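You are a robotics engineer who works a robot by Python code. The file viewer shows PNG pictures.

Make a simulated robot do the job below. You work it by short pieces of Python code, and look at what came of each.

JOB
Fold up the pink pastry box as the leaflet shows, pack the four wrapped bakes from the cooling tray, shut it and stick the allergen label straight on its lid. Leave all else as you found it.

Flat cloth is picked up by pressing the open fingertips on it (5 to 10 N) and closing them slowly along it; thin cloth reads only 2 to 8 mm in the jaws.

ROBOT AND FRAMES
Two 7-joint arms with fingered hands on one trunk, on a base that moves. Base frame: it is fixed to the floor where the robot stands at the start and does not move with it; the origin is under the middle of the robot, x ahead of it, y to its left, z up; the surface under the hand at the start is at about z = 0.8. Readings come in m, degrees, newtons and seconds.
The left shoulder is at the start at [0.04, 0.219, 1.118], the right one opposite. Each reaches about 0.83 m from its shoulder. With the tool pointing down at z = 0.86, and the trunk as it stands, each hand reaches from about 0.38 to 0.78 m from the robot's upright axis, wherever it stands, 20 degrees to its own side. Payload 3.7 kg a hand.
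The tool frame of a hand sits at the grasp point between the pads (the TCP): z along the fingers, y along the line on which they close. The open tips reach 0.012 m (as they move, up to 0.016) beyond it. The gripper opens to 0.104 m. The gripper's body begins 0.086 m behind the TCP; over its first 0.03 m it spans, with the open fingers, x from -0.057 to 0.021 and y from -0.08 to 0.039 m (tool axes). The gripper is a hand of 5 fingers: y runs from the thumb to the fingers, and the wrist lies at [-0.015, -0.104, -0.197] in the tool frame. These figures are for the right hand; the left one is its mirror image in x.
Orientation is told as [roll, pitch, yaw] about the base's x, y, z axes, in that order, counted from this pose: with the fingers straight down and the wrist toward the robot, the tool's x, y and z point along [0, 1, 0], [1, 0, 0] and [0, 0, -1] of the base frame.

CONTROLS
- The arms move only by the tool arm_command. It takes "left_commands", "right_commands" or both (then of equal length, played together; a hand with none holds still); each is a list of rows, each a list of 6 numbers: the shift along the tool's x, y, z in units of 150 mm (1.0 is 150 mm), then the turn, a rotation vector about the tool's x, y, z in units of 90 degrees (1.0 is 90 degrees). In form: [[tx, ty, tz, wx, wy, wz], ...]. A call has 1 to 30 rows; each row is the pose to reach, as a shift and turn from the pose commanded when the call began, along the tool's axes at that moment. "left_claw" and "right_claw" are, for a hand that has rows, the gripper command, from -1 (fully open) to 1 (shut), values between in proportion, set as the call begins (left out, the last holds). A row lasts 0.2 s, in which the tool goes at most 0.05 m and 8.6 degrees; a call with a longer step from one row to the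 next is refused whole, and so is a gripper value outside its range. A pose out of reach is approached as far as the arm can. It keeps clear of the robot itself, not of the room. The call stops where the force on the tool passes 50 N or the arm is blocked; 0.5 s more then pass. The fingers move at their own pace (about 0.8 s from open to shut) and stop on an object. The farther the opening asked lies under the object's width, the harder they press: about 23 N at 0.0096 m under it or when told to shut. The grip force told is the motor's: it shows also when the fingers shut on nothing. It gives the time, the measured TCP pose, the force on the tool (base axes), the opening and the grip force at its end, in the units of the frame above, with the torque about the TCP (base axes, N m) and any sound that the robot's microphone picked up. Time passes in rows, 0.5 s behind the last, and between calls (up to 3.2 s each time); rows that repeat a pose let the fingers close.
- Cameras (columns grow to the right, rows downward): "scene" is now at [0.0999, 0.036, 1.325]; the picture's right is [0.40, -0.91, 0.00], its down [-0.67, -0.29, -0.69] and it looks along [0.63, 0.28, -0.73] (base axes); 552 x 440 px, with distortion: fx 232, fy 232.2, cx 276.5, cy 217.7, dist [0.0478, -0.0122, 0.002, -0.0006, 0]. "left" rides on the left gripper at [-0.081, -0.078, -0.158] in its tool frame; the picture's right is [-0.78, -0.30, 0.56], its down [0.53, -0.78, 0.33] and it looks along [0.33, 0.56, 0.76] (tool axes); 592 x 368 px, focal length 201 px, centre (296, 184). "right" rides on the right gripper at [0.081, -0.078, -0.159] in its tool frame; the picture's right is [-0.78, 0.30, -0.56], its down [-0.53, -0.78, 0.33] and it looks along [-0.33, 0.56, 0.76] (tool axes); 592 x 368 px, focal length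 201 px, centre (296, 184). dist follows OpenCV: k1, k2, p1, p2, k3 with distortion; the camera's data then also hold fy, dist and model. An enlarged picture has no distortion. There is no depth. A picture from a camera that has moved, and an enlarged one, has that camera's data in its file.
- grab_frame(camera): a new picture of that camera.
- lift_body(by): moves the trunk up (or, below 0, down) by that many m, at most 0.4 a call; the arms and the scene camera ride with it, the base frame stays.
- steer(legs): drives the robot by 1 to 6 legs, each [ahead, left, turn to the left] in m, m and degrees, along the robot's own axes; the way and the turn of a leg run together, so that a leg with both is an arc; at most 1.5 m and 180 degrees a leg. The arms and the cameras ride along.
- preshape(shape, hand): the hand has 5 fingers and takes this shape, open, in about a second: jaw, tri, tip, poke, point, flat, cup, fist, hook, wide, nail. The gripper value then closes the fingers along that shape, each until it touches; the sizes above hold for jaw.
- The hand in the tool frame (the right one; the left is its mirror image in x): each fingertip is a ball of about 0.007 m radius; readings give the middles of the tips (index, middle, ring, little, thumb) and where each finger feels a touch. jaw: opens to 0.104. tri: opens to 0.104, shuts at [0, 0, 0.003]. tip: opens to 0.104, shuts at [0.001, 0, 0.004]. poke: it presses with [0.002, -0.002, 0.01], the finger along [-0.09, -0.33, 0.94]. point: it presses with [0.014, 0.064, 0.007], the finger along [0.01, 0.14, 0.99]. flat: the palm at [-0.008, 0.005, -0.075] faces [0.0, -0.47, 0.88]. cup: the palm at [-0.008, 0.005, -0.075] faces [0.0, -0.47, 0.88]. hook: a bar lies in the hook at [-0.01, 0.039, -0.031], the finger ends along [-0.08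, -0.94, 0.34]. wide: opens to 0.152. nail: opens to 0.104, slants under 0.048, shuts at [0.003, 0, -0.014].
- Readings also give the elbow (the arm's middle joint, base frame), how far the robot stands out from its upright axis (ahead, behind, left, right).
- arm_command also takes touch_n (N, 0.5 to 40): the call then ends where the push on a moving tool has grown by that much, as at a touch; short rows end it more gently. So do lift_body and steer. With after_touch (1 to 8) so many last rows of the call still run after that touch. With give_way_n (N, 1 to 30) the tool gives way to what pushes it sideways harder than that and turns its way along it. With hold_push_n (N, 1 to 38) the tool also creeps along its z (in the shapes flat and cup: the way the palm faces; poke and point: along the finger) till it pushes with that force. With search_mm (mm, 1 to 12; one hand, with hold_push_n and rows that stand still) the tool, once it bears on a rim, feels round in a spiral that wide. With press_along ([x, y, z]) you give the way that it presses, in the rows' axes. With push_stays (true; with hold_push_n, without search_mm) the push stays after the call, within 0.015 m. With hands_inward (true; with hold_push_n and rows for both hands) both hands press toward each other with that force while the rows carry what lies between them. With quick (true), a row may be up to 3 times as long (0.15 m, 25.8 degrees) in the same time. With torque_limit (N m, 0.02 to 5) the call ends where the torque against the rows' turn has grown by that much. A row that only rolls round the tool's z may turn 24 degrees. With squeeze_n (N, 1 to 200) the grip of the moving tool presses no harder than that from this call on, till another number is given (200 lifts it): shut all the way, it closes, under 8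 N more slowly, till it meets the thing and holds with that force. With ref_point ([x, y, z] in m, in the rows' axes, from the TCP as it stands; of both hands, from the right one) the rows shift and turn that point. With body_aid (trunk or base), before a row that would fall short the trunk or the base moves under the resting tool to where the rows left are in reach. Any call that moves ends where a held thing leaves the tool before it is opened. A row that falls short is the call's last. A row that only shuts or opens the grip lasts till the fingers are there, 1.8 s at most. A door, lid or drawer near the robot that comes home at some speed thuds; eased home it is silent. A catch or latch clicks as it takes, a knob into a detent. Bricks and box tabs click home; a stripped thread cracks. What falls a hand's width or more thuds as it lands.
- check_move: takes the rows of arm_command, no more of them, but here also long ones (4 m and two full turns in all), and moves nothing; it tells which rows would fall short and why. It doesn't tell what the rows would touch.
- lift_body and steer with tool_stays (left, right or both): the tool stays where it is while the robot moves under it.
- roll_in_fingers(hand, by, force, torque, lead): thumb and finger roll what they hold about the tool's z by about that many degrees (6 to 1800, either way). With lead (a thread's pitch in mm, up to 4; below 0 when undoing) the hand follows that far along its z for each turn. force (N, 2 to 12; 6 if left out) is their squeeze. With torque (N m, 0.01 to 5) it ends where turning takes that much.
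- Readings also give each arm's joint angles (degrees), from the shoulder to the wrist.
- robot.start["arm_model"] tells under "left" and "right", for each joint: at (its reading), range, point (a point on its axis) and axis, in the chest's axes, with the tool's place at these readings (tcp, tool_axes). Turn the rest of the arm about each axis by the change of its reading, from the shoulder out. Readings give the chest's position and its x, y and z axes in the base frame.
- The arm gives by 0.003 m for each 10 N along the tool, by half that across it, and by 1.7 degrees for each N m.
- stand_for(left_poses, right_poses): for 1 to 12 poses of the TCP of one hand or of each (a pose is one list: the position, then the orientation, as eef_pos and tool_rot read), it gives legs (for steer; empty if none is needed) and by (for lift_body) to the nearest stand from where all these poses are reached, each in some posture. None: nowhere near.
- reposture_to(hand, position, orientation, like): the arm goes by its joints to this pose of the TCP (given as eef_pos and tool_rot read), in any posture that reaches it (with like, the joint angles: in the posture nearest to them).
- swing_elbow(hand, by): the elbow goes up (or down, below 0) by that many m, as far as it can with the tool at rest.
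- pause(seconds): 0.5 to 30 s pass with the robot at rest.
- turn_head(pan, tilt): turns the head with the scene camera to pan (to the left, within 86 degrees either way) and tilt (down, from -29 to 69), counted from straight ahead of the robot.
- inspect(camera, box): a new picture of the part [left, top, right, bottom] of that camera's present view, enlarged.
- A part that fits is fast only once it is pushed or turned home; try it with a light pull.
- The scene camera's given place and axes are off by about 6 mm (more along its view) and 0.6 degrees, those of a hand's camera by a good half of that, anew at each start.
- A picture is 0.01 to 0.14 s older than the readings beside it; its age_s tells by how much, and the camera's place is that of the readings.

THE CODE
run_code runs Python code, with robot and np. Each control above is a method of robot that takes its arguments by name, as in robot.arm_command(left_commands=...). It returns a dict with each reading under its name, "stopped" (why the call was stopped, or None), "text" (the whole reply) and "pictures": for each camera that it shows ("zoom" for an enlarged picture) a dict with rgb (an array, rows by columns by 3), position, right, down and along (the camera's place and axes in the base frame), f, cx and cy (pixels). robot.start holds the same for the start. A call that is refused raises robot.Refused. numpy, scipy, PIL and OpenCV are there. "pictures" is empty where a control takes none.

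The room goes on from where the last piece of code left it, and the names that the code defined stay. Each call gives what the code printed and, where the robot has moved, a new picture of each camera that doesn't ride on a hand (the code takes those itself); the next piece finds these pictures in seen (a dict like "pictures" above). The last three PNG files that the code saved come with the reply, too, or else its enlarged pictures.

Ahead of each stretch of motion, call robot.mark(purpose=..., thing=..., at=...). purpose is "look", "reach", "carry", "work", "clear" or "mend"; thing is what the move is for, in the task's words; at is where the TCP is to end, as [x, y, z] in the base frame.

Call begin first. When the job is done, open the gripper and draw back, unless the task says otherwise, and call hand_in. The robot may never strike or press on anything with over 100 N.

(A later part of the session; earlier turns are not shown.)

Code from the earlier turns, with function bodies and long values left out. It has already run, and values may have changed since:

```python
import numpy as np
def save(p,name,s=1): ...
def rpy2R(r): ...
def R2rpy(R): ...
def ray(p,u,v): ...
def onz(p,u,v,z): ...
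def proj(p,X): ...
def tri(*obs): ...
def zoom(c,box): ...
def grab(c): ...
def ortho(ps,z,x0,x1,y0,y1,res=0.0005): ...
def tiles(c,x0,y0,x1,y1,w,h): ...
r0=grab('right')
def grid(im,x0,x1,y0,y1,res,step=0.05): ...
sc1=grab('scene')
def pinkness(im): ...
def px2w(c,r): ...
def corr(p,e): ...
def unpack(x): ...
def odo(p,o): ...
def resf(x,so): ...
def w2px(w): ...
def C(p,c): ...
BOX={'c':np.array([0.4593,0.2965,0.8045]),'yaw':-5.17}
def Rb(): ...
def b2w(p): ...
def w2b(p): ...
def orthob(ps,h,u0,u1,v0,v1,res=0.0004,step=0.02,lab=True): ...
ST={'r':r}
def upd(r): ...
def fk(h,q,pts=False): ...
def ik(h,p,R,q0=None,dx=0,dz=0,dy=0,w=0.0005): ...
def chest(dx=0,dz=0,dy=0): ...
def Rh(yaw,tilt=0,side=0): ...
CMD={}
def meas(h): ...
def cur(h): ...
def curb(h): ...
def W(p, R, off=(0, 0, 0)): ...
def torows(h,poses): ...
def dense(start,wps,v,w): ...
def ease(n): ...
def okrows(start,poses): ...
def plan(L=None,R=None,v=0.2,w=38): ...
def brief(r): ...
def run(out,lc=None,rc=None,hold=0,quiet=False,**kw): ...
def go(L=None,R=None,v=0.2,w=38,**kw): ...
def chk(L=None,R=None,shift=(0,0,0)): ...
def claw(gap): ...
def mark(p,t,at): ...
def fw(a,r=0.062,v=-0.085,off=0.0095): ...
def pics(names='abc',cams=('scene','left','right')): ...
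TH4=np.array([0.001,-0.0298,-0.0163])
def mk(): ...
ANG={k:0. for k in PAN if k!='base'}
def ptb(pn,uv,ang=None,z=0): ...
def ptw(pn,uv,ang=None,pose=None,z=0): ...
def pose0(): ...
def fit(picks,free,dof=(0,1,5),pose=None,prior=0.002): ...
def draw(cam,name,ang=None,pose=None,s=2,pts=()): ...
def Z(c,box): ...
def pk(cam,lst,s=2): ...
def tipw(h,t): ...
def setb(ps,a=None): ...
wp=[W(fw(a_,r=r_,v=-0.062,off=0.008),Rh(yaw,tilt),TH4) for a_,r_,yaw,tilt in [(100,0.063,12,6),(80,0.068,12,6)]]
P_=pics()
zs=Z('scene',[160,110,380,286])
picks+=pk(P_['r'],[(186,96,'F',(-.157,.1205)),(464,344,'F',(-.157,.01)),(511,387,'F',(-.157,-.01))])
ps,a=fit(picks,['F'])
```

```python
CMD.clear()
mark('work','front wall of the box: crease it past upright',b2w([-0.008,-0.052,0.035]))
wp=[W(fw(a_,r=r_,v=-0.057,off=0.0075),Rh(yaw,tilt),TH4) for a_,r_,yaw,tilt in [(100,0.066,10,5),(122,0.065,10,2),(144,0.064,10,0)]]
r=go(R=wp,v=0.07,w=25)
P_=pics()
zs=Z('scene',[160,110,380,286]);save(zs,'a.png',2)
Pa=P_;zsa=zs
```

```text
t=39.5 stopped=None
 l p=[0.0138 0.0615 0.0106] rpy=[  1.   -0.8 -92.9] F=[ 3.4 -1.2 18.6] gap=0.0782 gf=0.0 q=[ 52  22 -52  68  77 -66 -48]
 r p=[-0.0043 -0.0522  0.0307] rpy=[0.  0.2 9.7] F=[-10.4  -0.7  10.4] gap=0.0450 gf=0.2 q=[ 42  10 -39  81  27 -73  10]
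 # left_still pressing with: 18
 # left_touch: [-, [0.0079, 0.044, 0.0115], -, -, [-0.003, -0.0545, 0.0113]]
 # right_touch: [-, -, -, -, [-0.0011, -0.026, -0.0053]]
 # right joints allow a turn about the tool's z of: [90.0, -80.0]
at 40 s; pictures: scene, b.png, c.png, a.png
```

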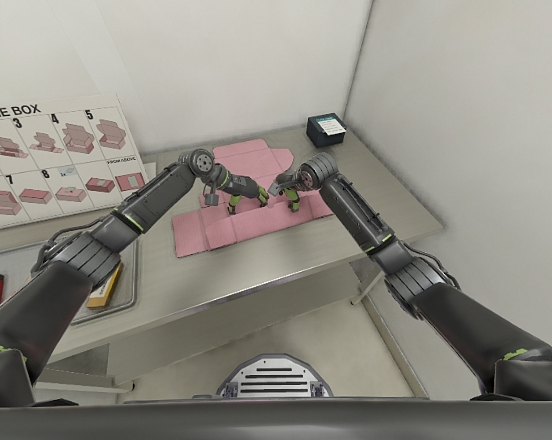

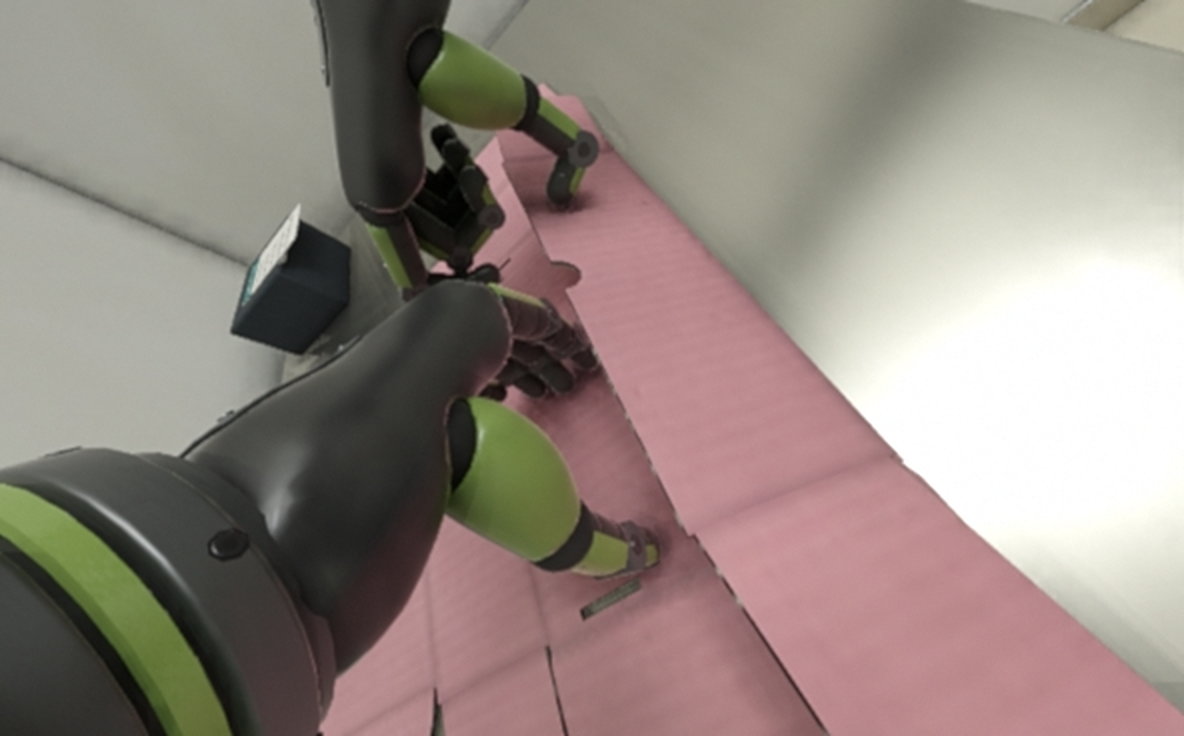

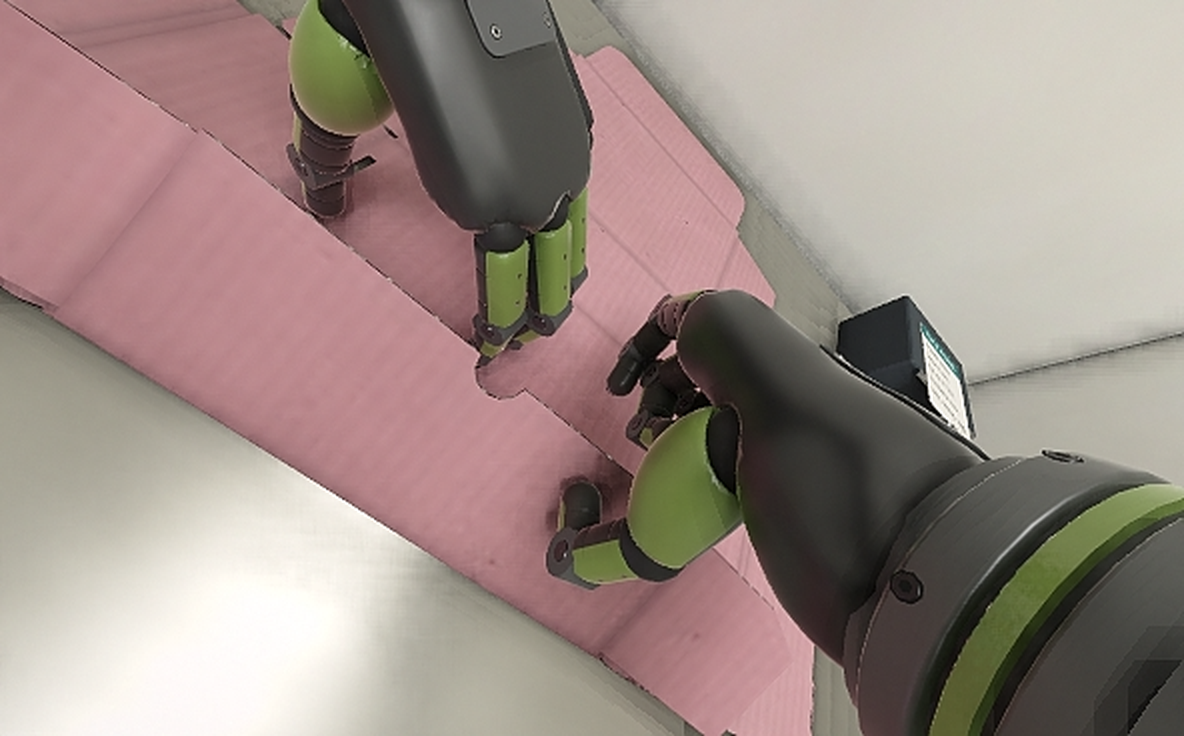

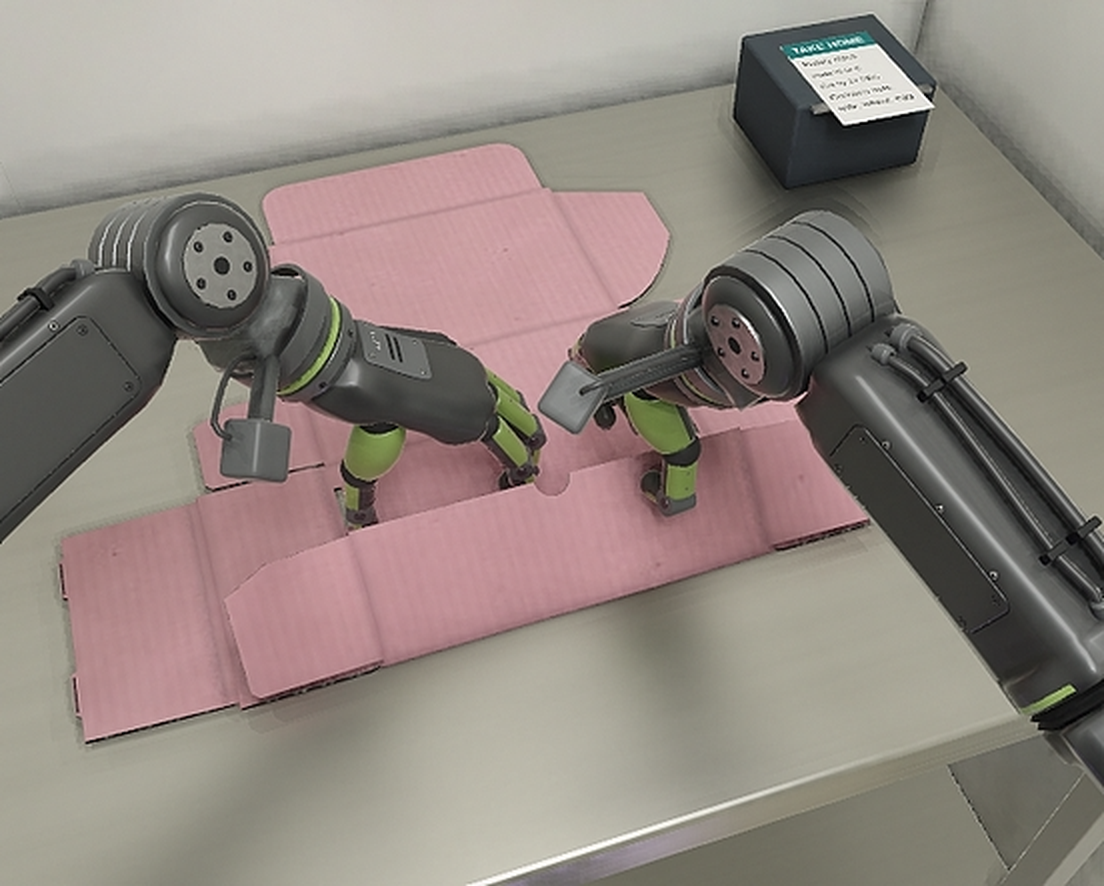

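```python
picks=pk(zs,[(86,741,'iL',(-.073,.285)),(62,536,'iL',(.073,.285)),(643,193,'wR',(.28,-.181)),(550,188,'lid',(.31,-.1125)),(349,533,'F',(-.157,.1205)),(535,485,'F',(-.157,.01)),(741,428,'F',(-.157,-.1205))])
picks+=pk(P_['l'],[(582,612,'base',(.058,.1166)),(638,584,'base',(.0255,.1166)),(692,536,'F',(-.157,.1205)),(568,289,'F',(-.157,.01)),(550,262,'F',(-.157,-.01))])
picks+=pk(P_['r'],[(198,129,'F',(-.157,.1205)),(526,390,'F',(-.157,-.01))])
ANG['F']=135
ps,a=fit(picks,['F']);setb(ps,a)
CMD.clear()
mark('clear','front wall of the box',b2w([-0.085,-0.06,0.06]))
wp=[W(fw(a_,r=r_,v=-0.06,off=0.008),Rh(yaw,tilt),TH4) for a_,r_,yaw,tilt in [(118,0.064,9,2),(95,0.066,9,4),(72,0.072,9,5)]]
r=go(R=wp,v=0.08,w=25)
P_=pics()
zs=Z('scene',[160,110,380,286]);save(zs,'a.png',2)
```

```text
pose [ 0.5453  0.2929  0.8035  0.      0.     14.2634] {'F': 135.9} res mm [0.9 3.4 1.2 1.1 0.1 1.5 0.2 3.3 1.1 2.  2.2 0.2 1.4 2.4]
t=41.8 stopped=None
 l p=[0.0098 0.0609 0.0103] rpy=[  0.5  -0.6 -94.9] F=[ 0.2  0.9 19.3] gap=0.0798 gf=0.0 q=[ 52  23 -52  68  77 -67 -48]
 r p=[-0.0749 -0.0578  0.046 ] rpy=[-0.2 -4.9  9. ] F=[-0.2  0.5 -0.2] gap=0.0441 gf=0.0 q=[ 31  19 -37 104  26 -75  14]
 # left_still pressing with: 18
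 # left_touch: [-, [0.0082, 0.0486, 0.0127], -, -, [-0.0034, -0.0527, 0.0106]]
 # right joints allow a turn about the tool's z of: [90.0, -180.0]
at 42 s; pictures: scene, b.png, c.png, a.png
```

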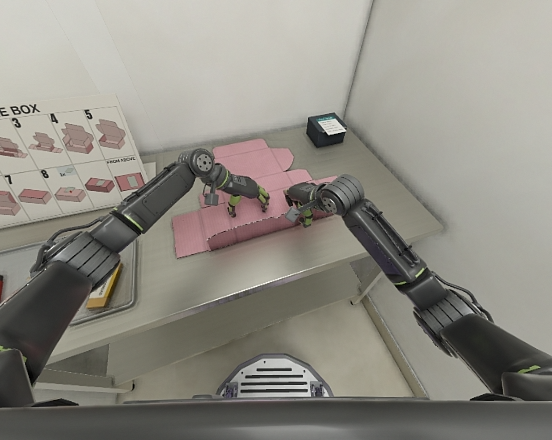

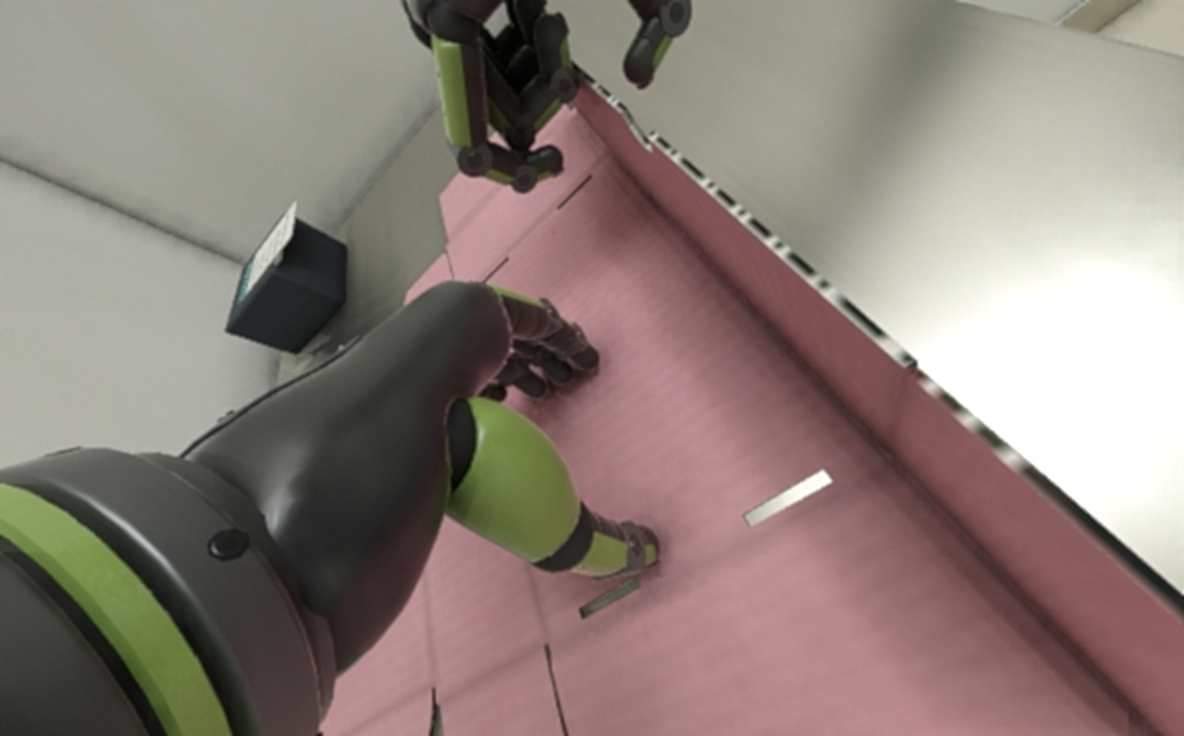

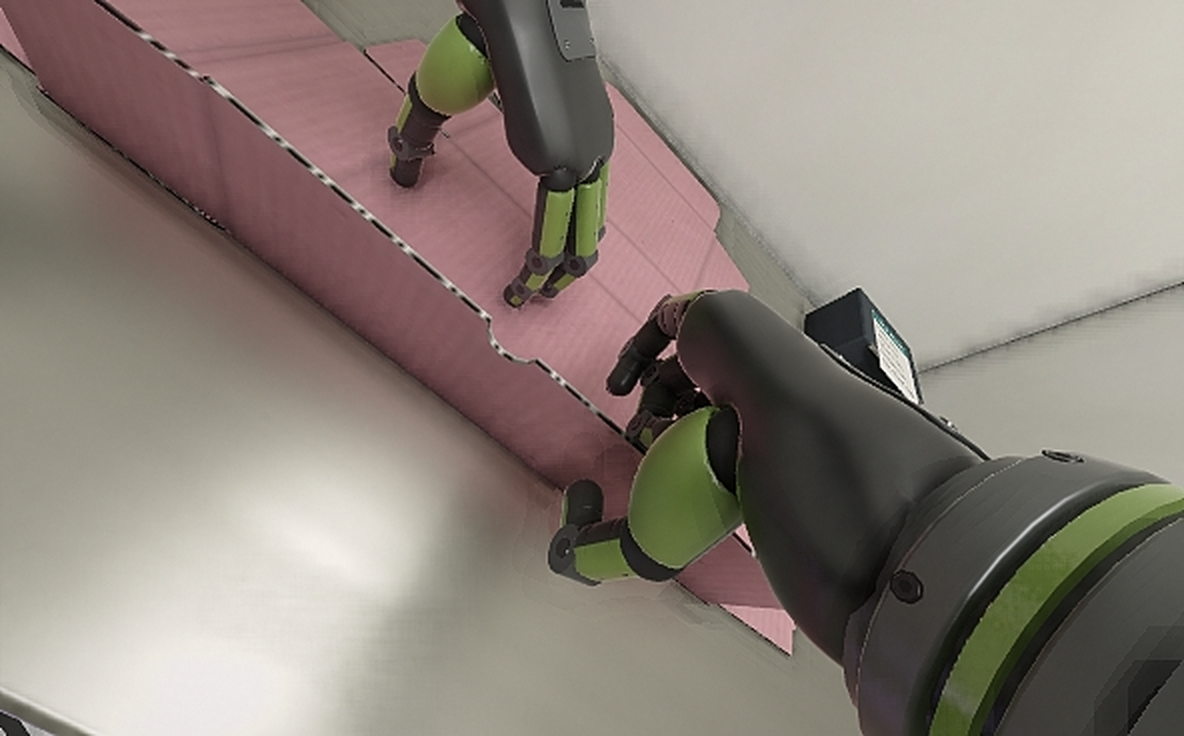

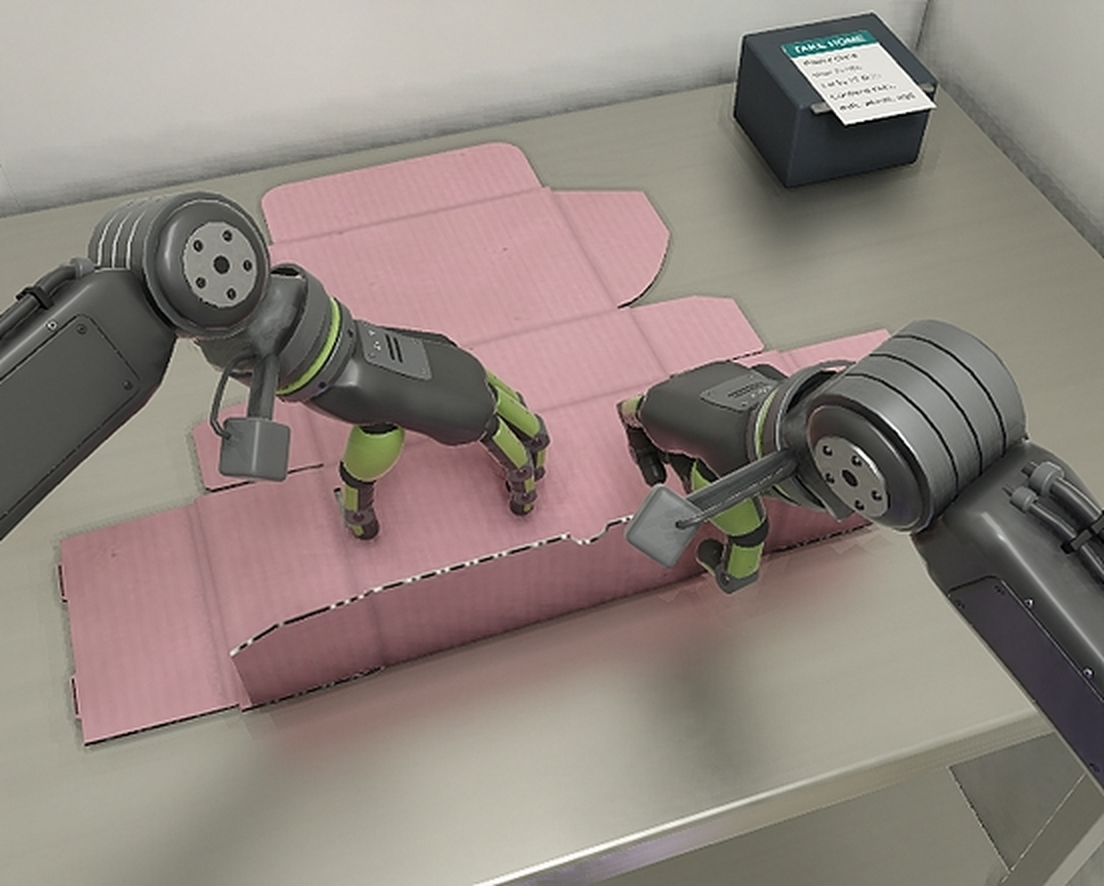

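```python
picks=pk(zs,[(85,743,'iL',(-.073,.285)),(61,537,'iL',(.073,.285)),(643,193,'wR',(.28,-.181)),(550,188,'lid',(.31,-.1125)),(370,590,'F',(-.157,.1205)),(568,534,'F',(-.157,.01)),(885,331,'iR',(.073,-.285))])
picks+=pk(P_['l'],[(582,612,'base',(.058,.1166)),(828,476,'base',(-.058,.1166)),(591,176,'base',(-.058,-.1166)),(908,367,'F',(-.157,.1205)),(648,137,'F',(-.157,.01))])
picks+=pk(P_['r'],[(208,75,'F',(-.157,.1205)),(538,360,'F',(-.157,-.01)),(491,317,'F',(-.157,.01)),(792,654,'iR',(-.073,-.285))])
ANG['F']=88
ps,a=fit(picks,['F']);setb(ps,a)
```

```text
pose [ 0.5454  0.2935  0.8035  0.      0.     14.3402] {'F': 86.1} res mm [1.  3.5 0.7 0.2 1.7 1.6 1.7 1.8 2.3 1.2 1.9 0.6 0.8 1.3 2.3 1.5]
at 42 s; pictures: none, as the robot has not moved
```

```python
CMD.clear()
pl,Rl=curb('left');pr,Rr=meas('right')
old=dict(BOX)
pl_old,Rl_old=meas('left')
BOX['c']=np.array([0.452,0.300,0.8035]);BOX['yaw']=-5.3
NL=np.array([0.0,-0.026,-0.0053])
pre=W([0.172,-0.192,0.045],Rh(51,25),NL)
chk(R=[pre,W([0.2,-0.155,-0.003],Rh(51,25),NL)])
mark('reach','lid wing of the box',pre[0])
mid=(np.array([0.56,0.15,0.915]),Rb()@Rh(40,15))
r=go(R=[(pr+[0.003,-0.005,0.045],Rr),mid,pre],v=0.18)
CMD.clear()
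tgt=W(pl,Rl)
mark('mend','pink pastry box: slide it back square',tgt[0])
r=go(L=[tgt],v=0.09,w=20,hold_push_n=10,push_stays=True)
P_=pics()
zs=Z('scene',[160,130,400,322]);save(zs,'a.png',2)
```

```text
every row is in reach
right fingertips at the last pose, as now bent (base frame): [[0.668, 0.162, 0.831], [0.645, 0.123, 0.847], [0.652, 0.108, 0.854], [0.657, 0.097, 0.859], [0.631, 0.123, 0.807]]
t=43.7 stopped=None
 l p=[0.0824 0.0614 0.0102] rpy=[  0.5  -0.5 -75.4] F=[ 2.3 -0.5 18. ] gap=0.0791 gf=0.1 q=[ 52  23 -52  68  77 -67 -48]
 r p=[ 0.1883 -0.1718  0.0517] rpy=[  0.2 -25.2  51.3] F=[-0.5 -0.4  0. ] gap=0.0441 gf=0.0 q=[ 45  20 -22  55  80 -55 -61]
 # left_still pressing with: 18
 # left_touch: [-, [0.0083, 0.0474, 0.0116], -, -, [-0.0035, -0.0542, 0.0101]]
 # right joints allow a turn about the tool's z of: [160.0, -30.0]
t=45.2 stopped=None
 l p=[0.0104 0.062  0.0099] rpy=[  0.4  -1.  -94.4] F=[ 3.3  1.3 11.9] gap=0.0791 gf=0.0 q=[ 48  28 -52  80  83 -74 -60]
 r p=[ 0.1878 -0.1714  0.0508] rpy=[  0.2 -25.   51.4] F=[0.6 0.4 0.5] gap=0.0441 gf=0.0 q=[ 45  20 -22  56  80 -55 -60]
 # left_still pressing with: 10
 # left_touch: [[-0.0138, 0.0519, -0.0116], [0.0074, 0.0485, 0.013], -, -, [-0.0049, -0.0566, 0.0101]]
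 # left joints allow a turn about the tool's z of: [120.0, -150.0]
at 45 s; pictures: scene, b.png, c.png, a.png
```

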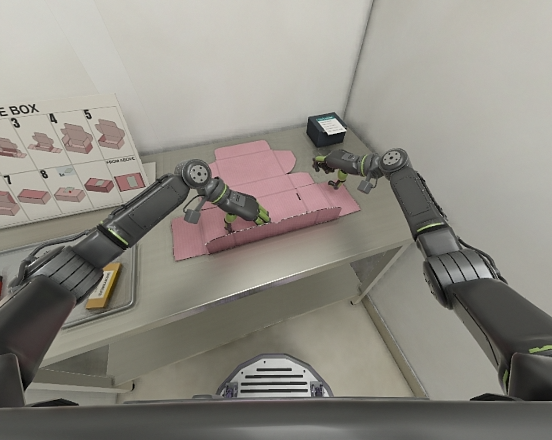

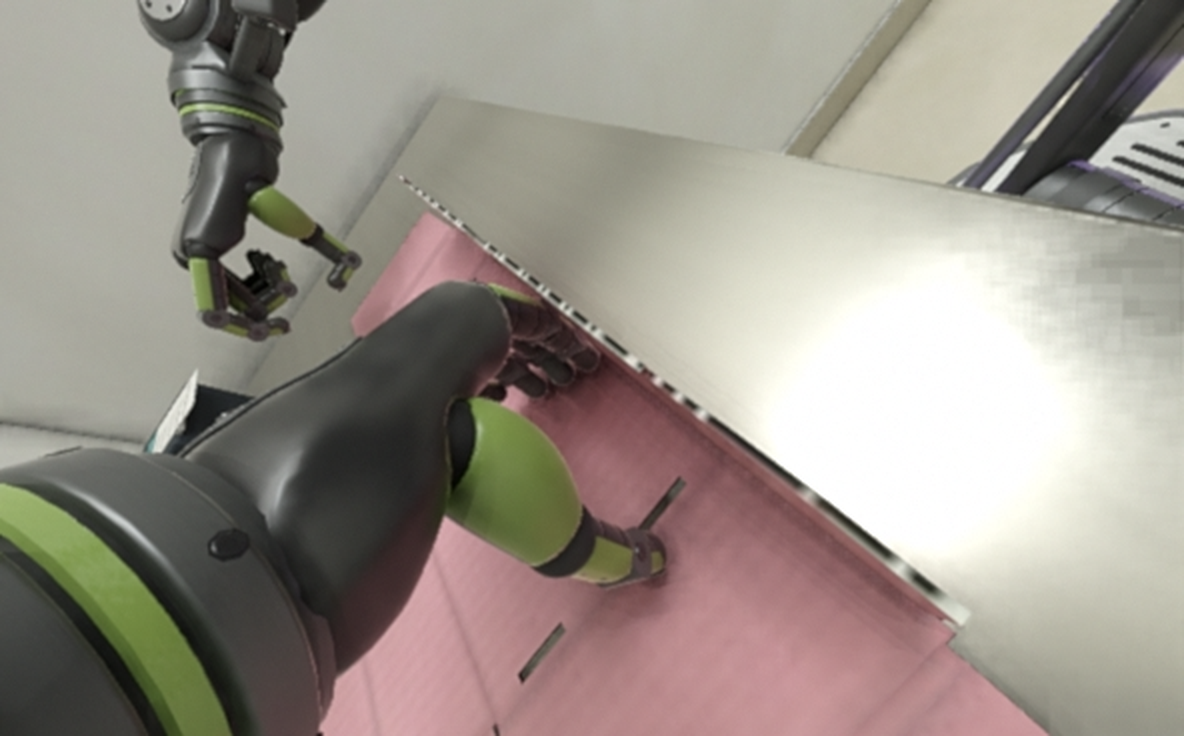

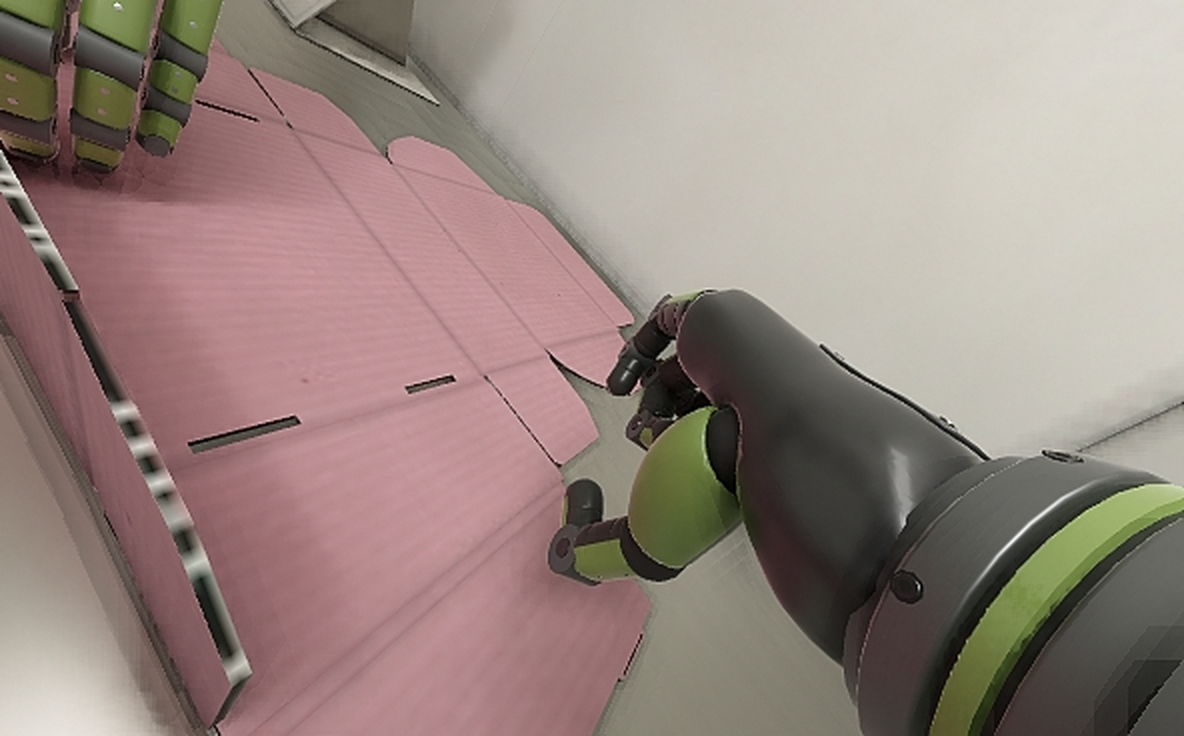

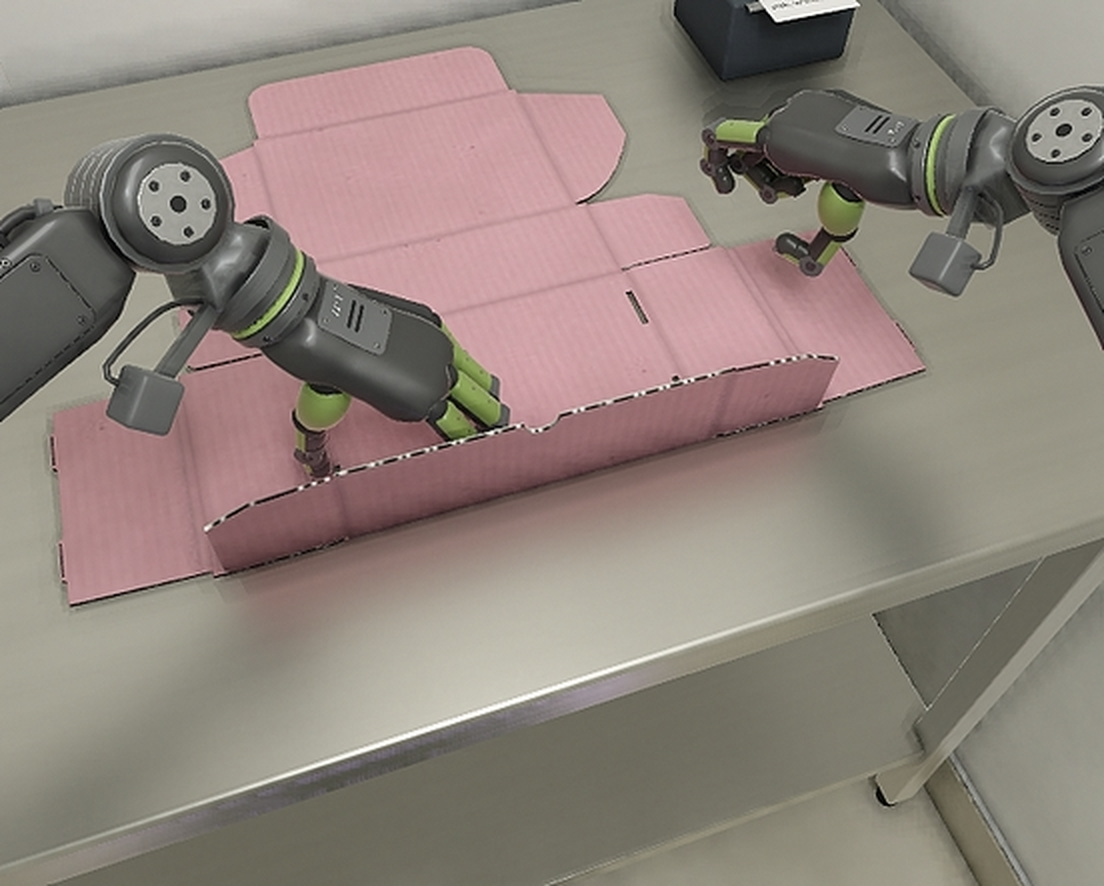

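```python
TGT=dict(BOX);BOX.update(old)
picks=pk(zs,[(69,604,'iL',(-.073,.285)),(53,412,'iL',(.073,.285)),(604,96,'wR',(.28,-.181)),(514,91,'lid',(.31,-.1125)),(924,370,'iR',(-.073,-.285)),(629,291,'base',(.058,-.1166)),(527,425,'F',(-.157,.01)),(559,416,'F',(-.157,-.01))])
picks+=pk(P_['l'],[(521,680,'base',(.058,.1166)),(682,479,'base',(-.058,.1166)),(401,178,'eFR',(-.139,-.195))])
picks+=pk(P_['r'],[(190,447,'base',(-.058,-.1166)),(297,419,'base',(-.0255,-.1166)),(454,378,'base',(.058,-.1166)),(78,292,'F',(-.157,-.1205)),(486,377,'base',(.0805,-.1205))])
ps,a=fit(picks,['F']);setb(ps,a)
print('table right edge',onz(zs,880/2,3/2,0.8005),onz(P_['l'],440/2,97/2,0.8005),onz(P_['l'],300/2,300/2,0.8005))
print('floor/wall',onz(zs,915/2,770/2,0),onz(zs,1010/2,885/2,0),onz(P_['l'],790/2,152/2,0),onz(P_['l'],905/2,0,0))
print('tray',[onz(C(sc1,'s'),u/2,v/2,0.812) for u,v in [(436,432),(392,579),(213,432),(140,577)]])
print('corner',tri((P_['s'],374,3),(C(r0,'r'),830/2,0)) )
sv=Z('scene',[330,100,552,400]);save(sv,'a.png',2)
print(ST['r']['right_elbow'],ST['r']['left_elbow'])
```

```text
pose [ 0.5318  0.293   0.8035  0.      0.     12.8876] {'F': 83.8} res mm [1.  2.2 0.8 1.9 2.4 1.  1.3 0.6 1.7 2.  3.5 0.9 0.7 0.5 1.7 1.2]
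table right edge [ 0.9654 -0.1016  0.8005] [ 0.4409 -0.2176  0.8005] [ 0.7914 -0.1638  0.8005]
floor/wall [ 0.5019 -0.2217 -0.    ] [ 0.3562 -0.2921  0.    ] [-0.1237 -0.436   0.    ] [-0.5999 -0.552  -0.    ]
tray [array([0.5449, 0.6848, 0.812 ]), array([0.2859, 0.6213, 0.812 ]), array([0.4548, 1.0282, 0.812 ]), array([0.2178, 0.912 , 0.812 ])]
corner (array([ 1.271 , -0.1634,  1.0991]), [0.0535, 0.0535])
[0.2171, -0.0191, 0.9809] [0.2749, 0.6556, 0.9951]
at 45 s; pictures: a.png
```

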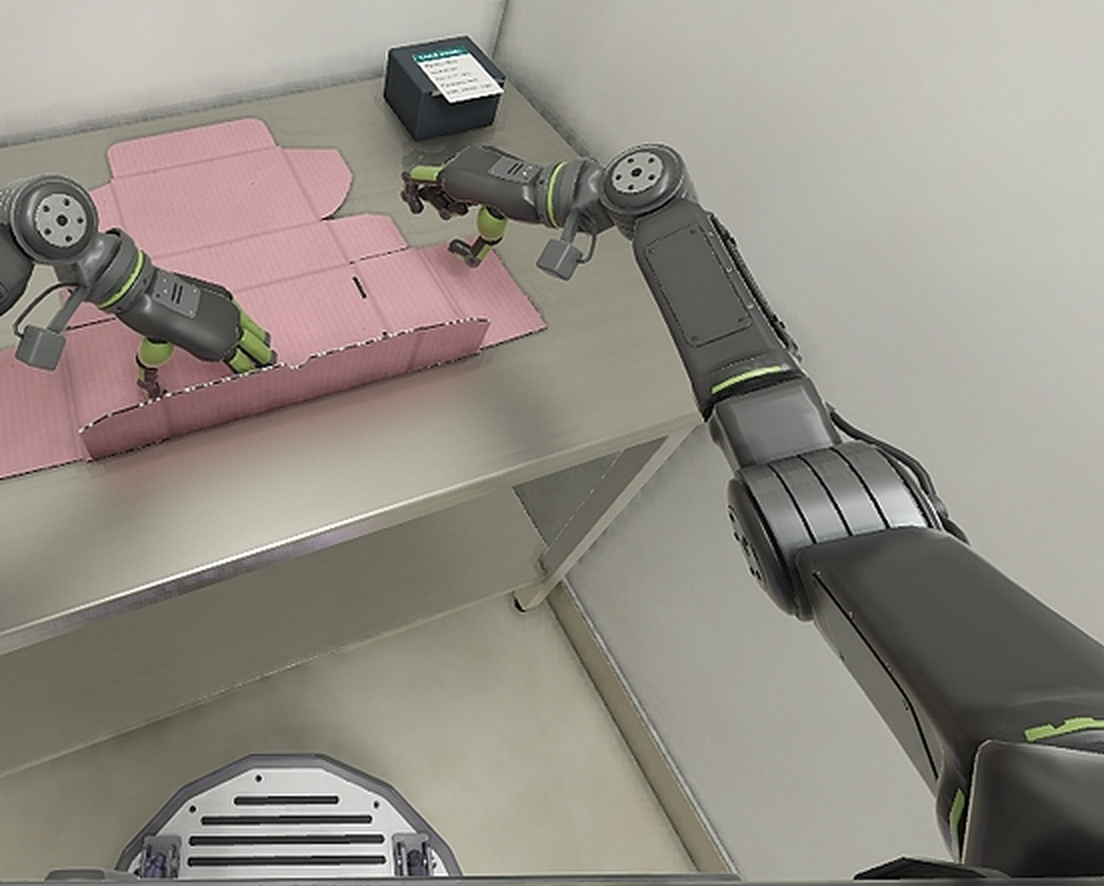

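```python
CMD.clear()
pl,Rl=curb('left');print(pl,R2rpy(Rl))
mark('mend','pink pastry box: pinch the front wall',b2w([-0.083,0.035,0.056]))
yl=R2rpy(Rl)[2]
r=go(L=[W(pl+[0.012,0,0.03],Rh(yl+4)),W([-0.04,0.05,0.105],Rh(-80)),W([-0.07,0.04,0.108],Rh(-25)),W([-0.083,0.035,0.09],Rh(-5)),W([-0.083,0.035,0.057],Rh(0))],v=0.2,w=40)
CMD.clear()
r=run({'left':[cur('left')]},lc=1,squeeze_n=14)
P_=pics()
```

```text
[-0.0469  0.0803  0.0099] [   0.4      -1.     -112.5876]
t=49.2 stopped=None
 l p=[-0.086   0.0361  0.0508] rpy=[ 0.8  0.4 -0.7] F=[-0.4 -0.1  0.1] gap=0.0800 gf=0.1 q=[  42   11  -61  106    6 -109   75]
 r p=[ 0.0491 -0.1973  0.0503] rpy=[  0.2 -25.   33.2] F=[ 0.2  0.1 -0.6] gap=0.0441 gf=0.0 q=[ 45  20 -22  56  80 -55 -60]
 # left joints allow a turn about the tool's z of: [240.0, -10.0]
t=53.0 stopped=None
 l p=[-0.086   0.0361  0.0506] rpy=[ 0.9  0.4 -1. ] F=[0.6 0.1 0.2] gap=0.0000 gf=14.4 q=[  42   11  -61  106    6 -109   75]
 r p=[ 0.0493 -0.1976  0.05  ] rpy=[  0.2 -25.   33.2] F=[-0.6  0.6 -0.5] gap=0.0441 gf=0.1 q=[ 45  20 -22  56  80 -55 -60]
 # left_mean force: [0.05, -0.1, 0.15]
 # left_touch: [[-0.0057, 0.0013, 0.0036], [0.0103, 0.0, 0.004], [0.027, -0.0005, 0.0007], [0.0433, -0.002, -0.0107], [-0.0002, -0.003, 0.0027]]
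 # right_mean force: [-0.07, -0.05, 0.01]
 # left joints allow a turn about the tool's z of: [240.0, -10.0]
at 53 s; pictures: scene, a.png, b.png, c.png
```

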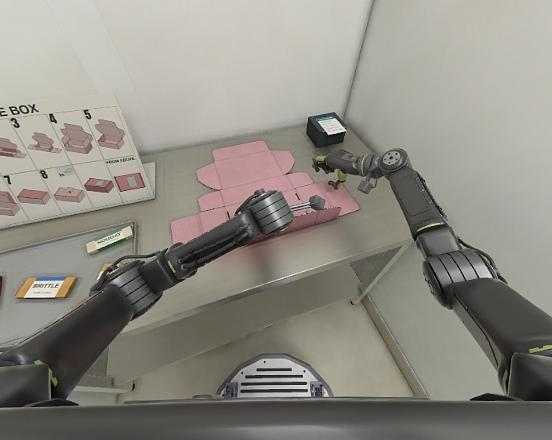

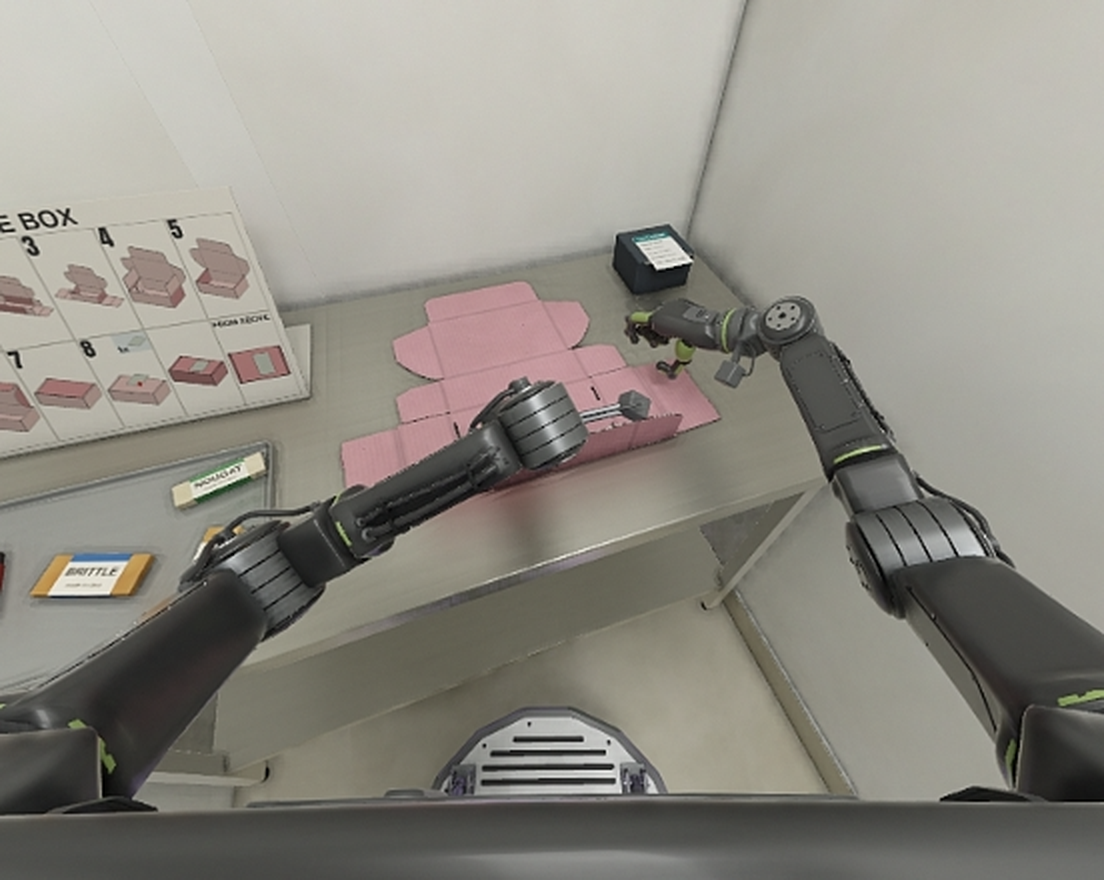

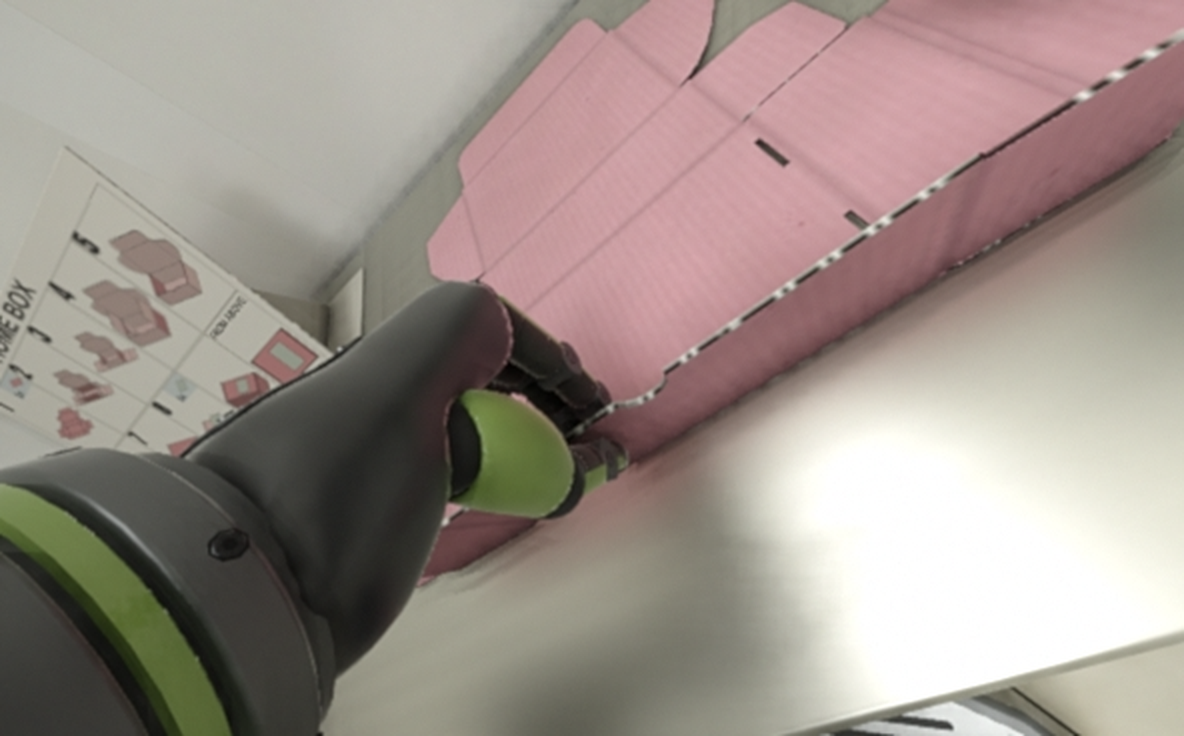

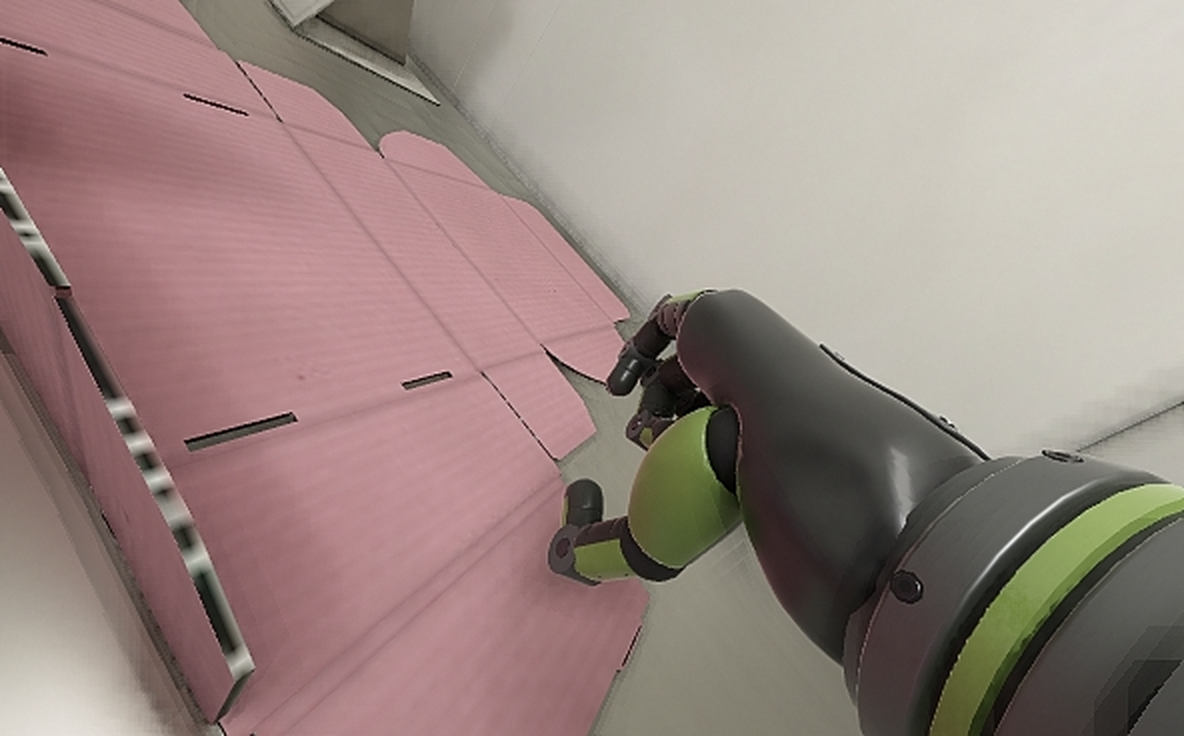

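```python
CMD.clear()
pl,Rl=curb('left')
BOX.update(TGT);BOX['c']=np.array([0.452,0.305,0.8035])
tgt=W(pl,Rl)
mark('mend','pink pastry box: slide it back square',tgt[0])
r=go(L=[tgt],v=0.09,w=20)
CMD.clear()
mark('reach','pink pastry box: hold its floor down',b2w([-0.005,0.03,0.01]))
p0=cur('left')
r=run({'left':[p0,W(pl+[0,0,0.004],Rl)]+[W(p,R_) for p,R_ in [(pl+[0,0,0.02],Rl),(pl+[0.002,0,0.038],Rl),(pl+[0.02,0,0.047],Rh(-3)),([-0.035,0.033,0.098],Rh(-8)),([-0.012,0.03,0.088],Rh(-13)),([-0.005,0.03,0.06],Rh(-18)),([-0.005,0.03,0.035],Rh(-20)),([-0.005,0.03,0.022],Rh(-20))]]},lc=claw(0.075),squeeze_n=200)
P_=pics()
zs=Z('scene',[160,130,400,322]);save(zs,'a.png',2)
```

```text
t=54.5 stopped=None
 l p=[-0.0862  0.0384  0.051 ] rpy=[ 0.7  0.3 -0.4] F=[0.6 0.8 0.1] gap=0.0000 gf=14.2 q=[  36   25  -63  127   11 -104   67]
 r p=[ 0.189  -0.1764  0.05  ] rpy=[  0.2 -25.   51.4] F=[-0.1  0.4  0.2] gap=0.0441 gf=0.1 q=[ 45  20 -22  56  80 -55 -60]
 # left_touch: [[-0.0081, 0.0027, 0.0053], [0.0102, -0.0006, 0.0047], -, -, [-0.0002, -0.0022, 0.002]]
 # left joints allow a turn about the tool's z of: [250.0, -10.0]
t=57.9 stopped=None
 l p=[-0.0054  0.027   0.0227] rpy=[  0.    0.1 -20.4] F=[ 0.3 -0.5  0.1] gap=0.0753 gf=0.0 q=[ 40  28 -59 110  24 -78  43]
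 r p=[ 0.1891 -0.1767  0.0498] rpy=[  0.2 -25.   51.4] F=[ 0.  -0.1  0. ] gap=0.0441 gf=0.1 q=[ 45  20 -22  56  80 -55 -60]
 # left joints allow a turn about the tool's z of: [200.0, -60.0]
at 58 s; pictures: scene, b.png, c.png, a.png
```

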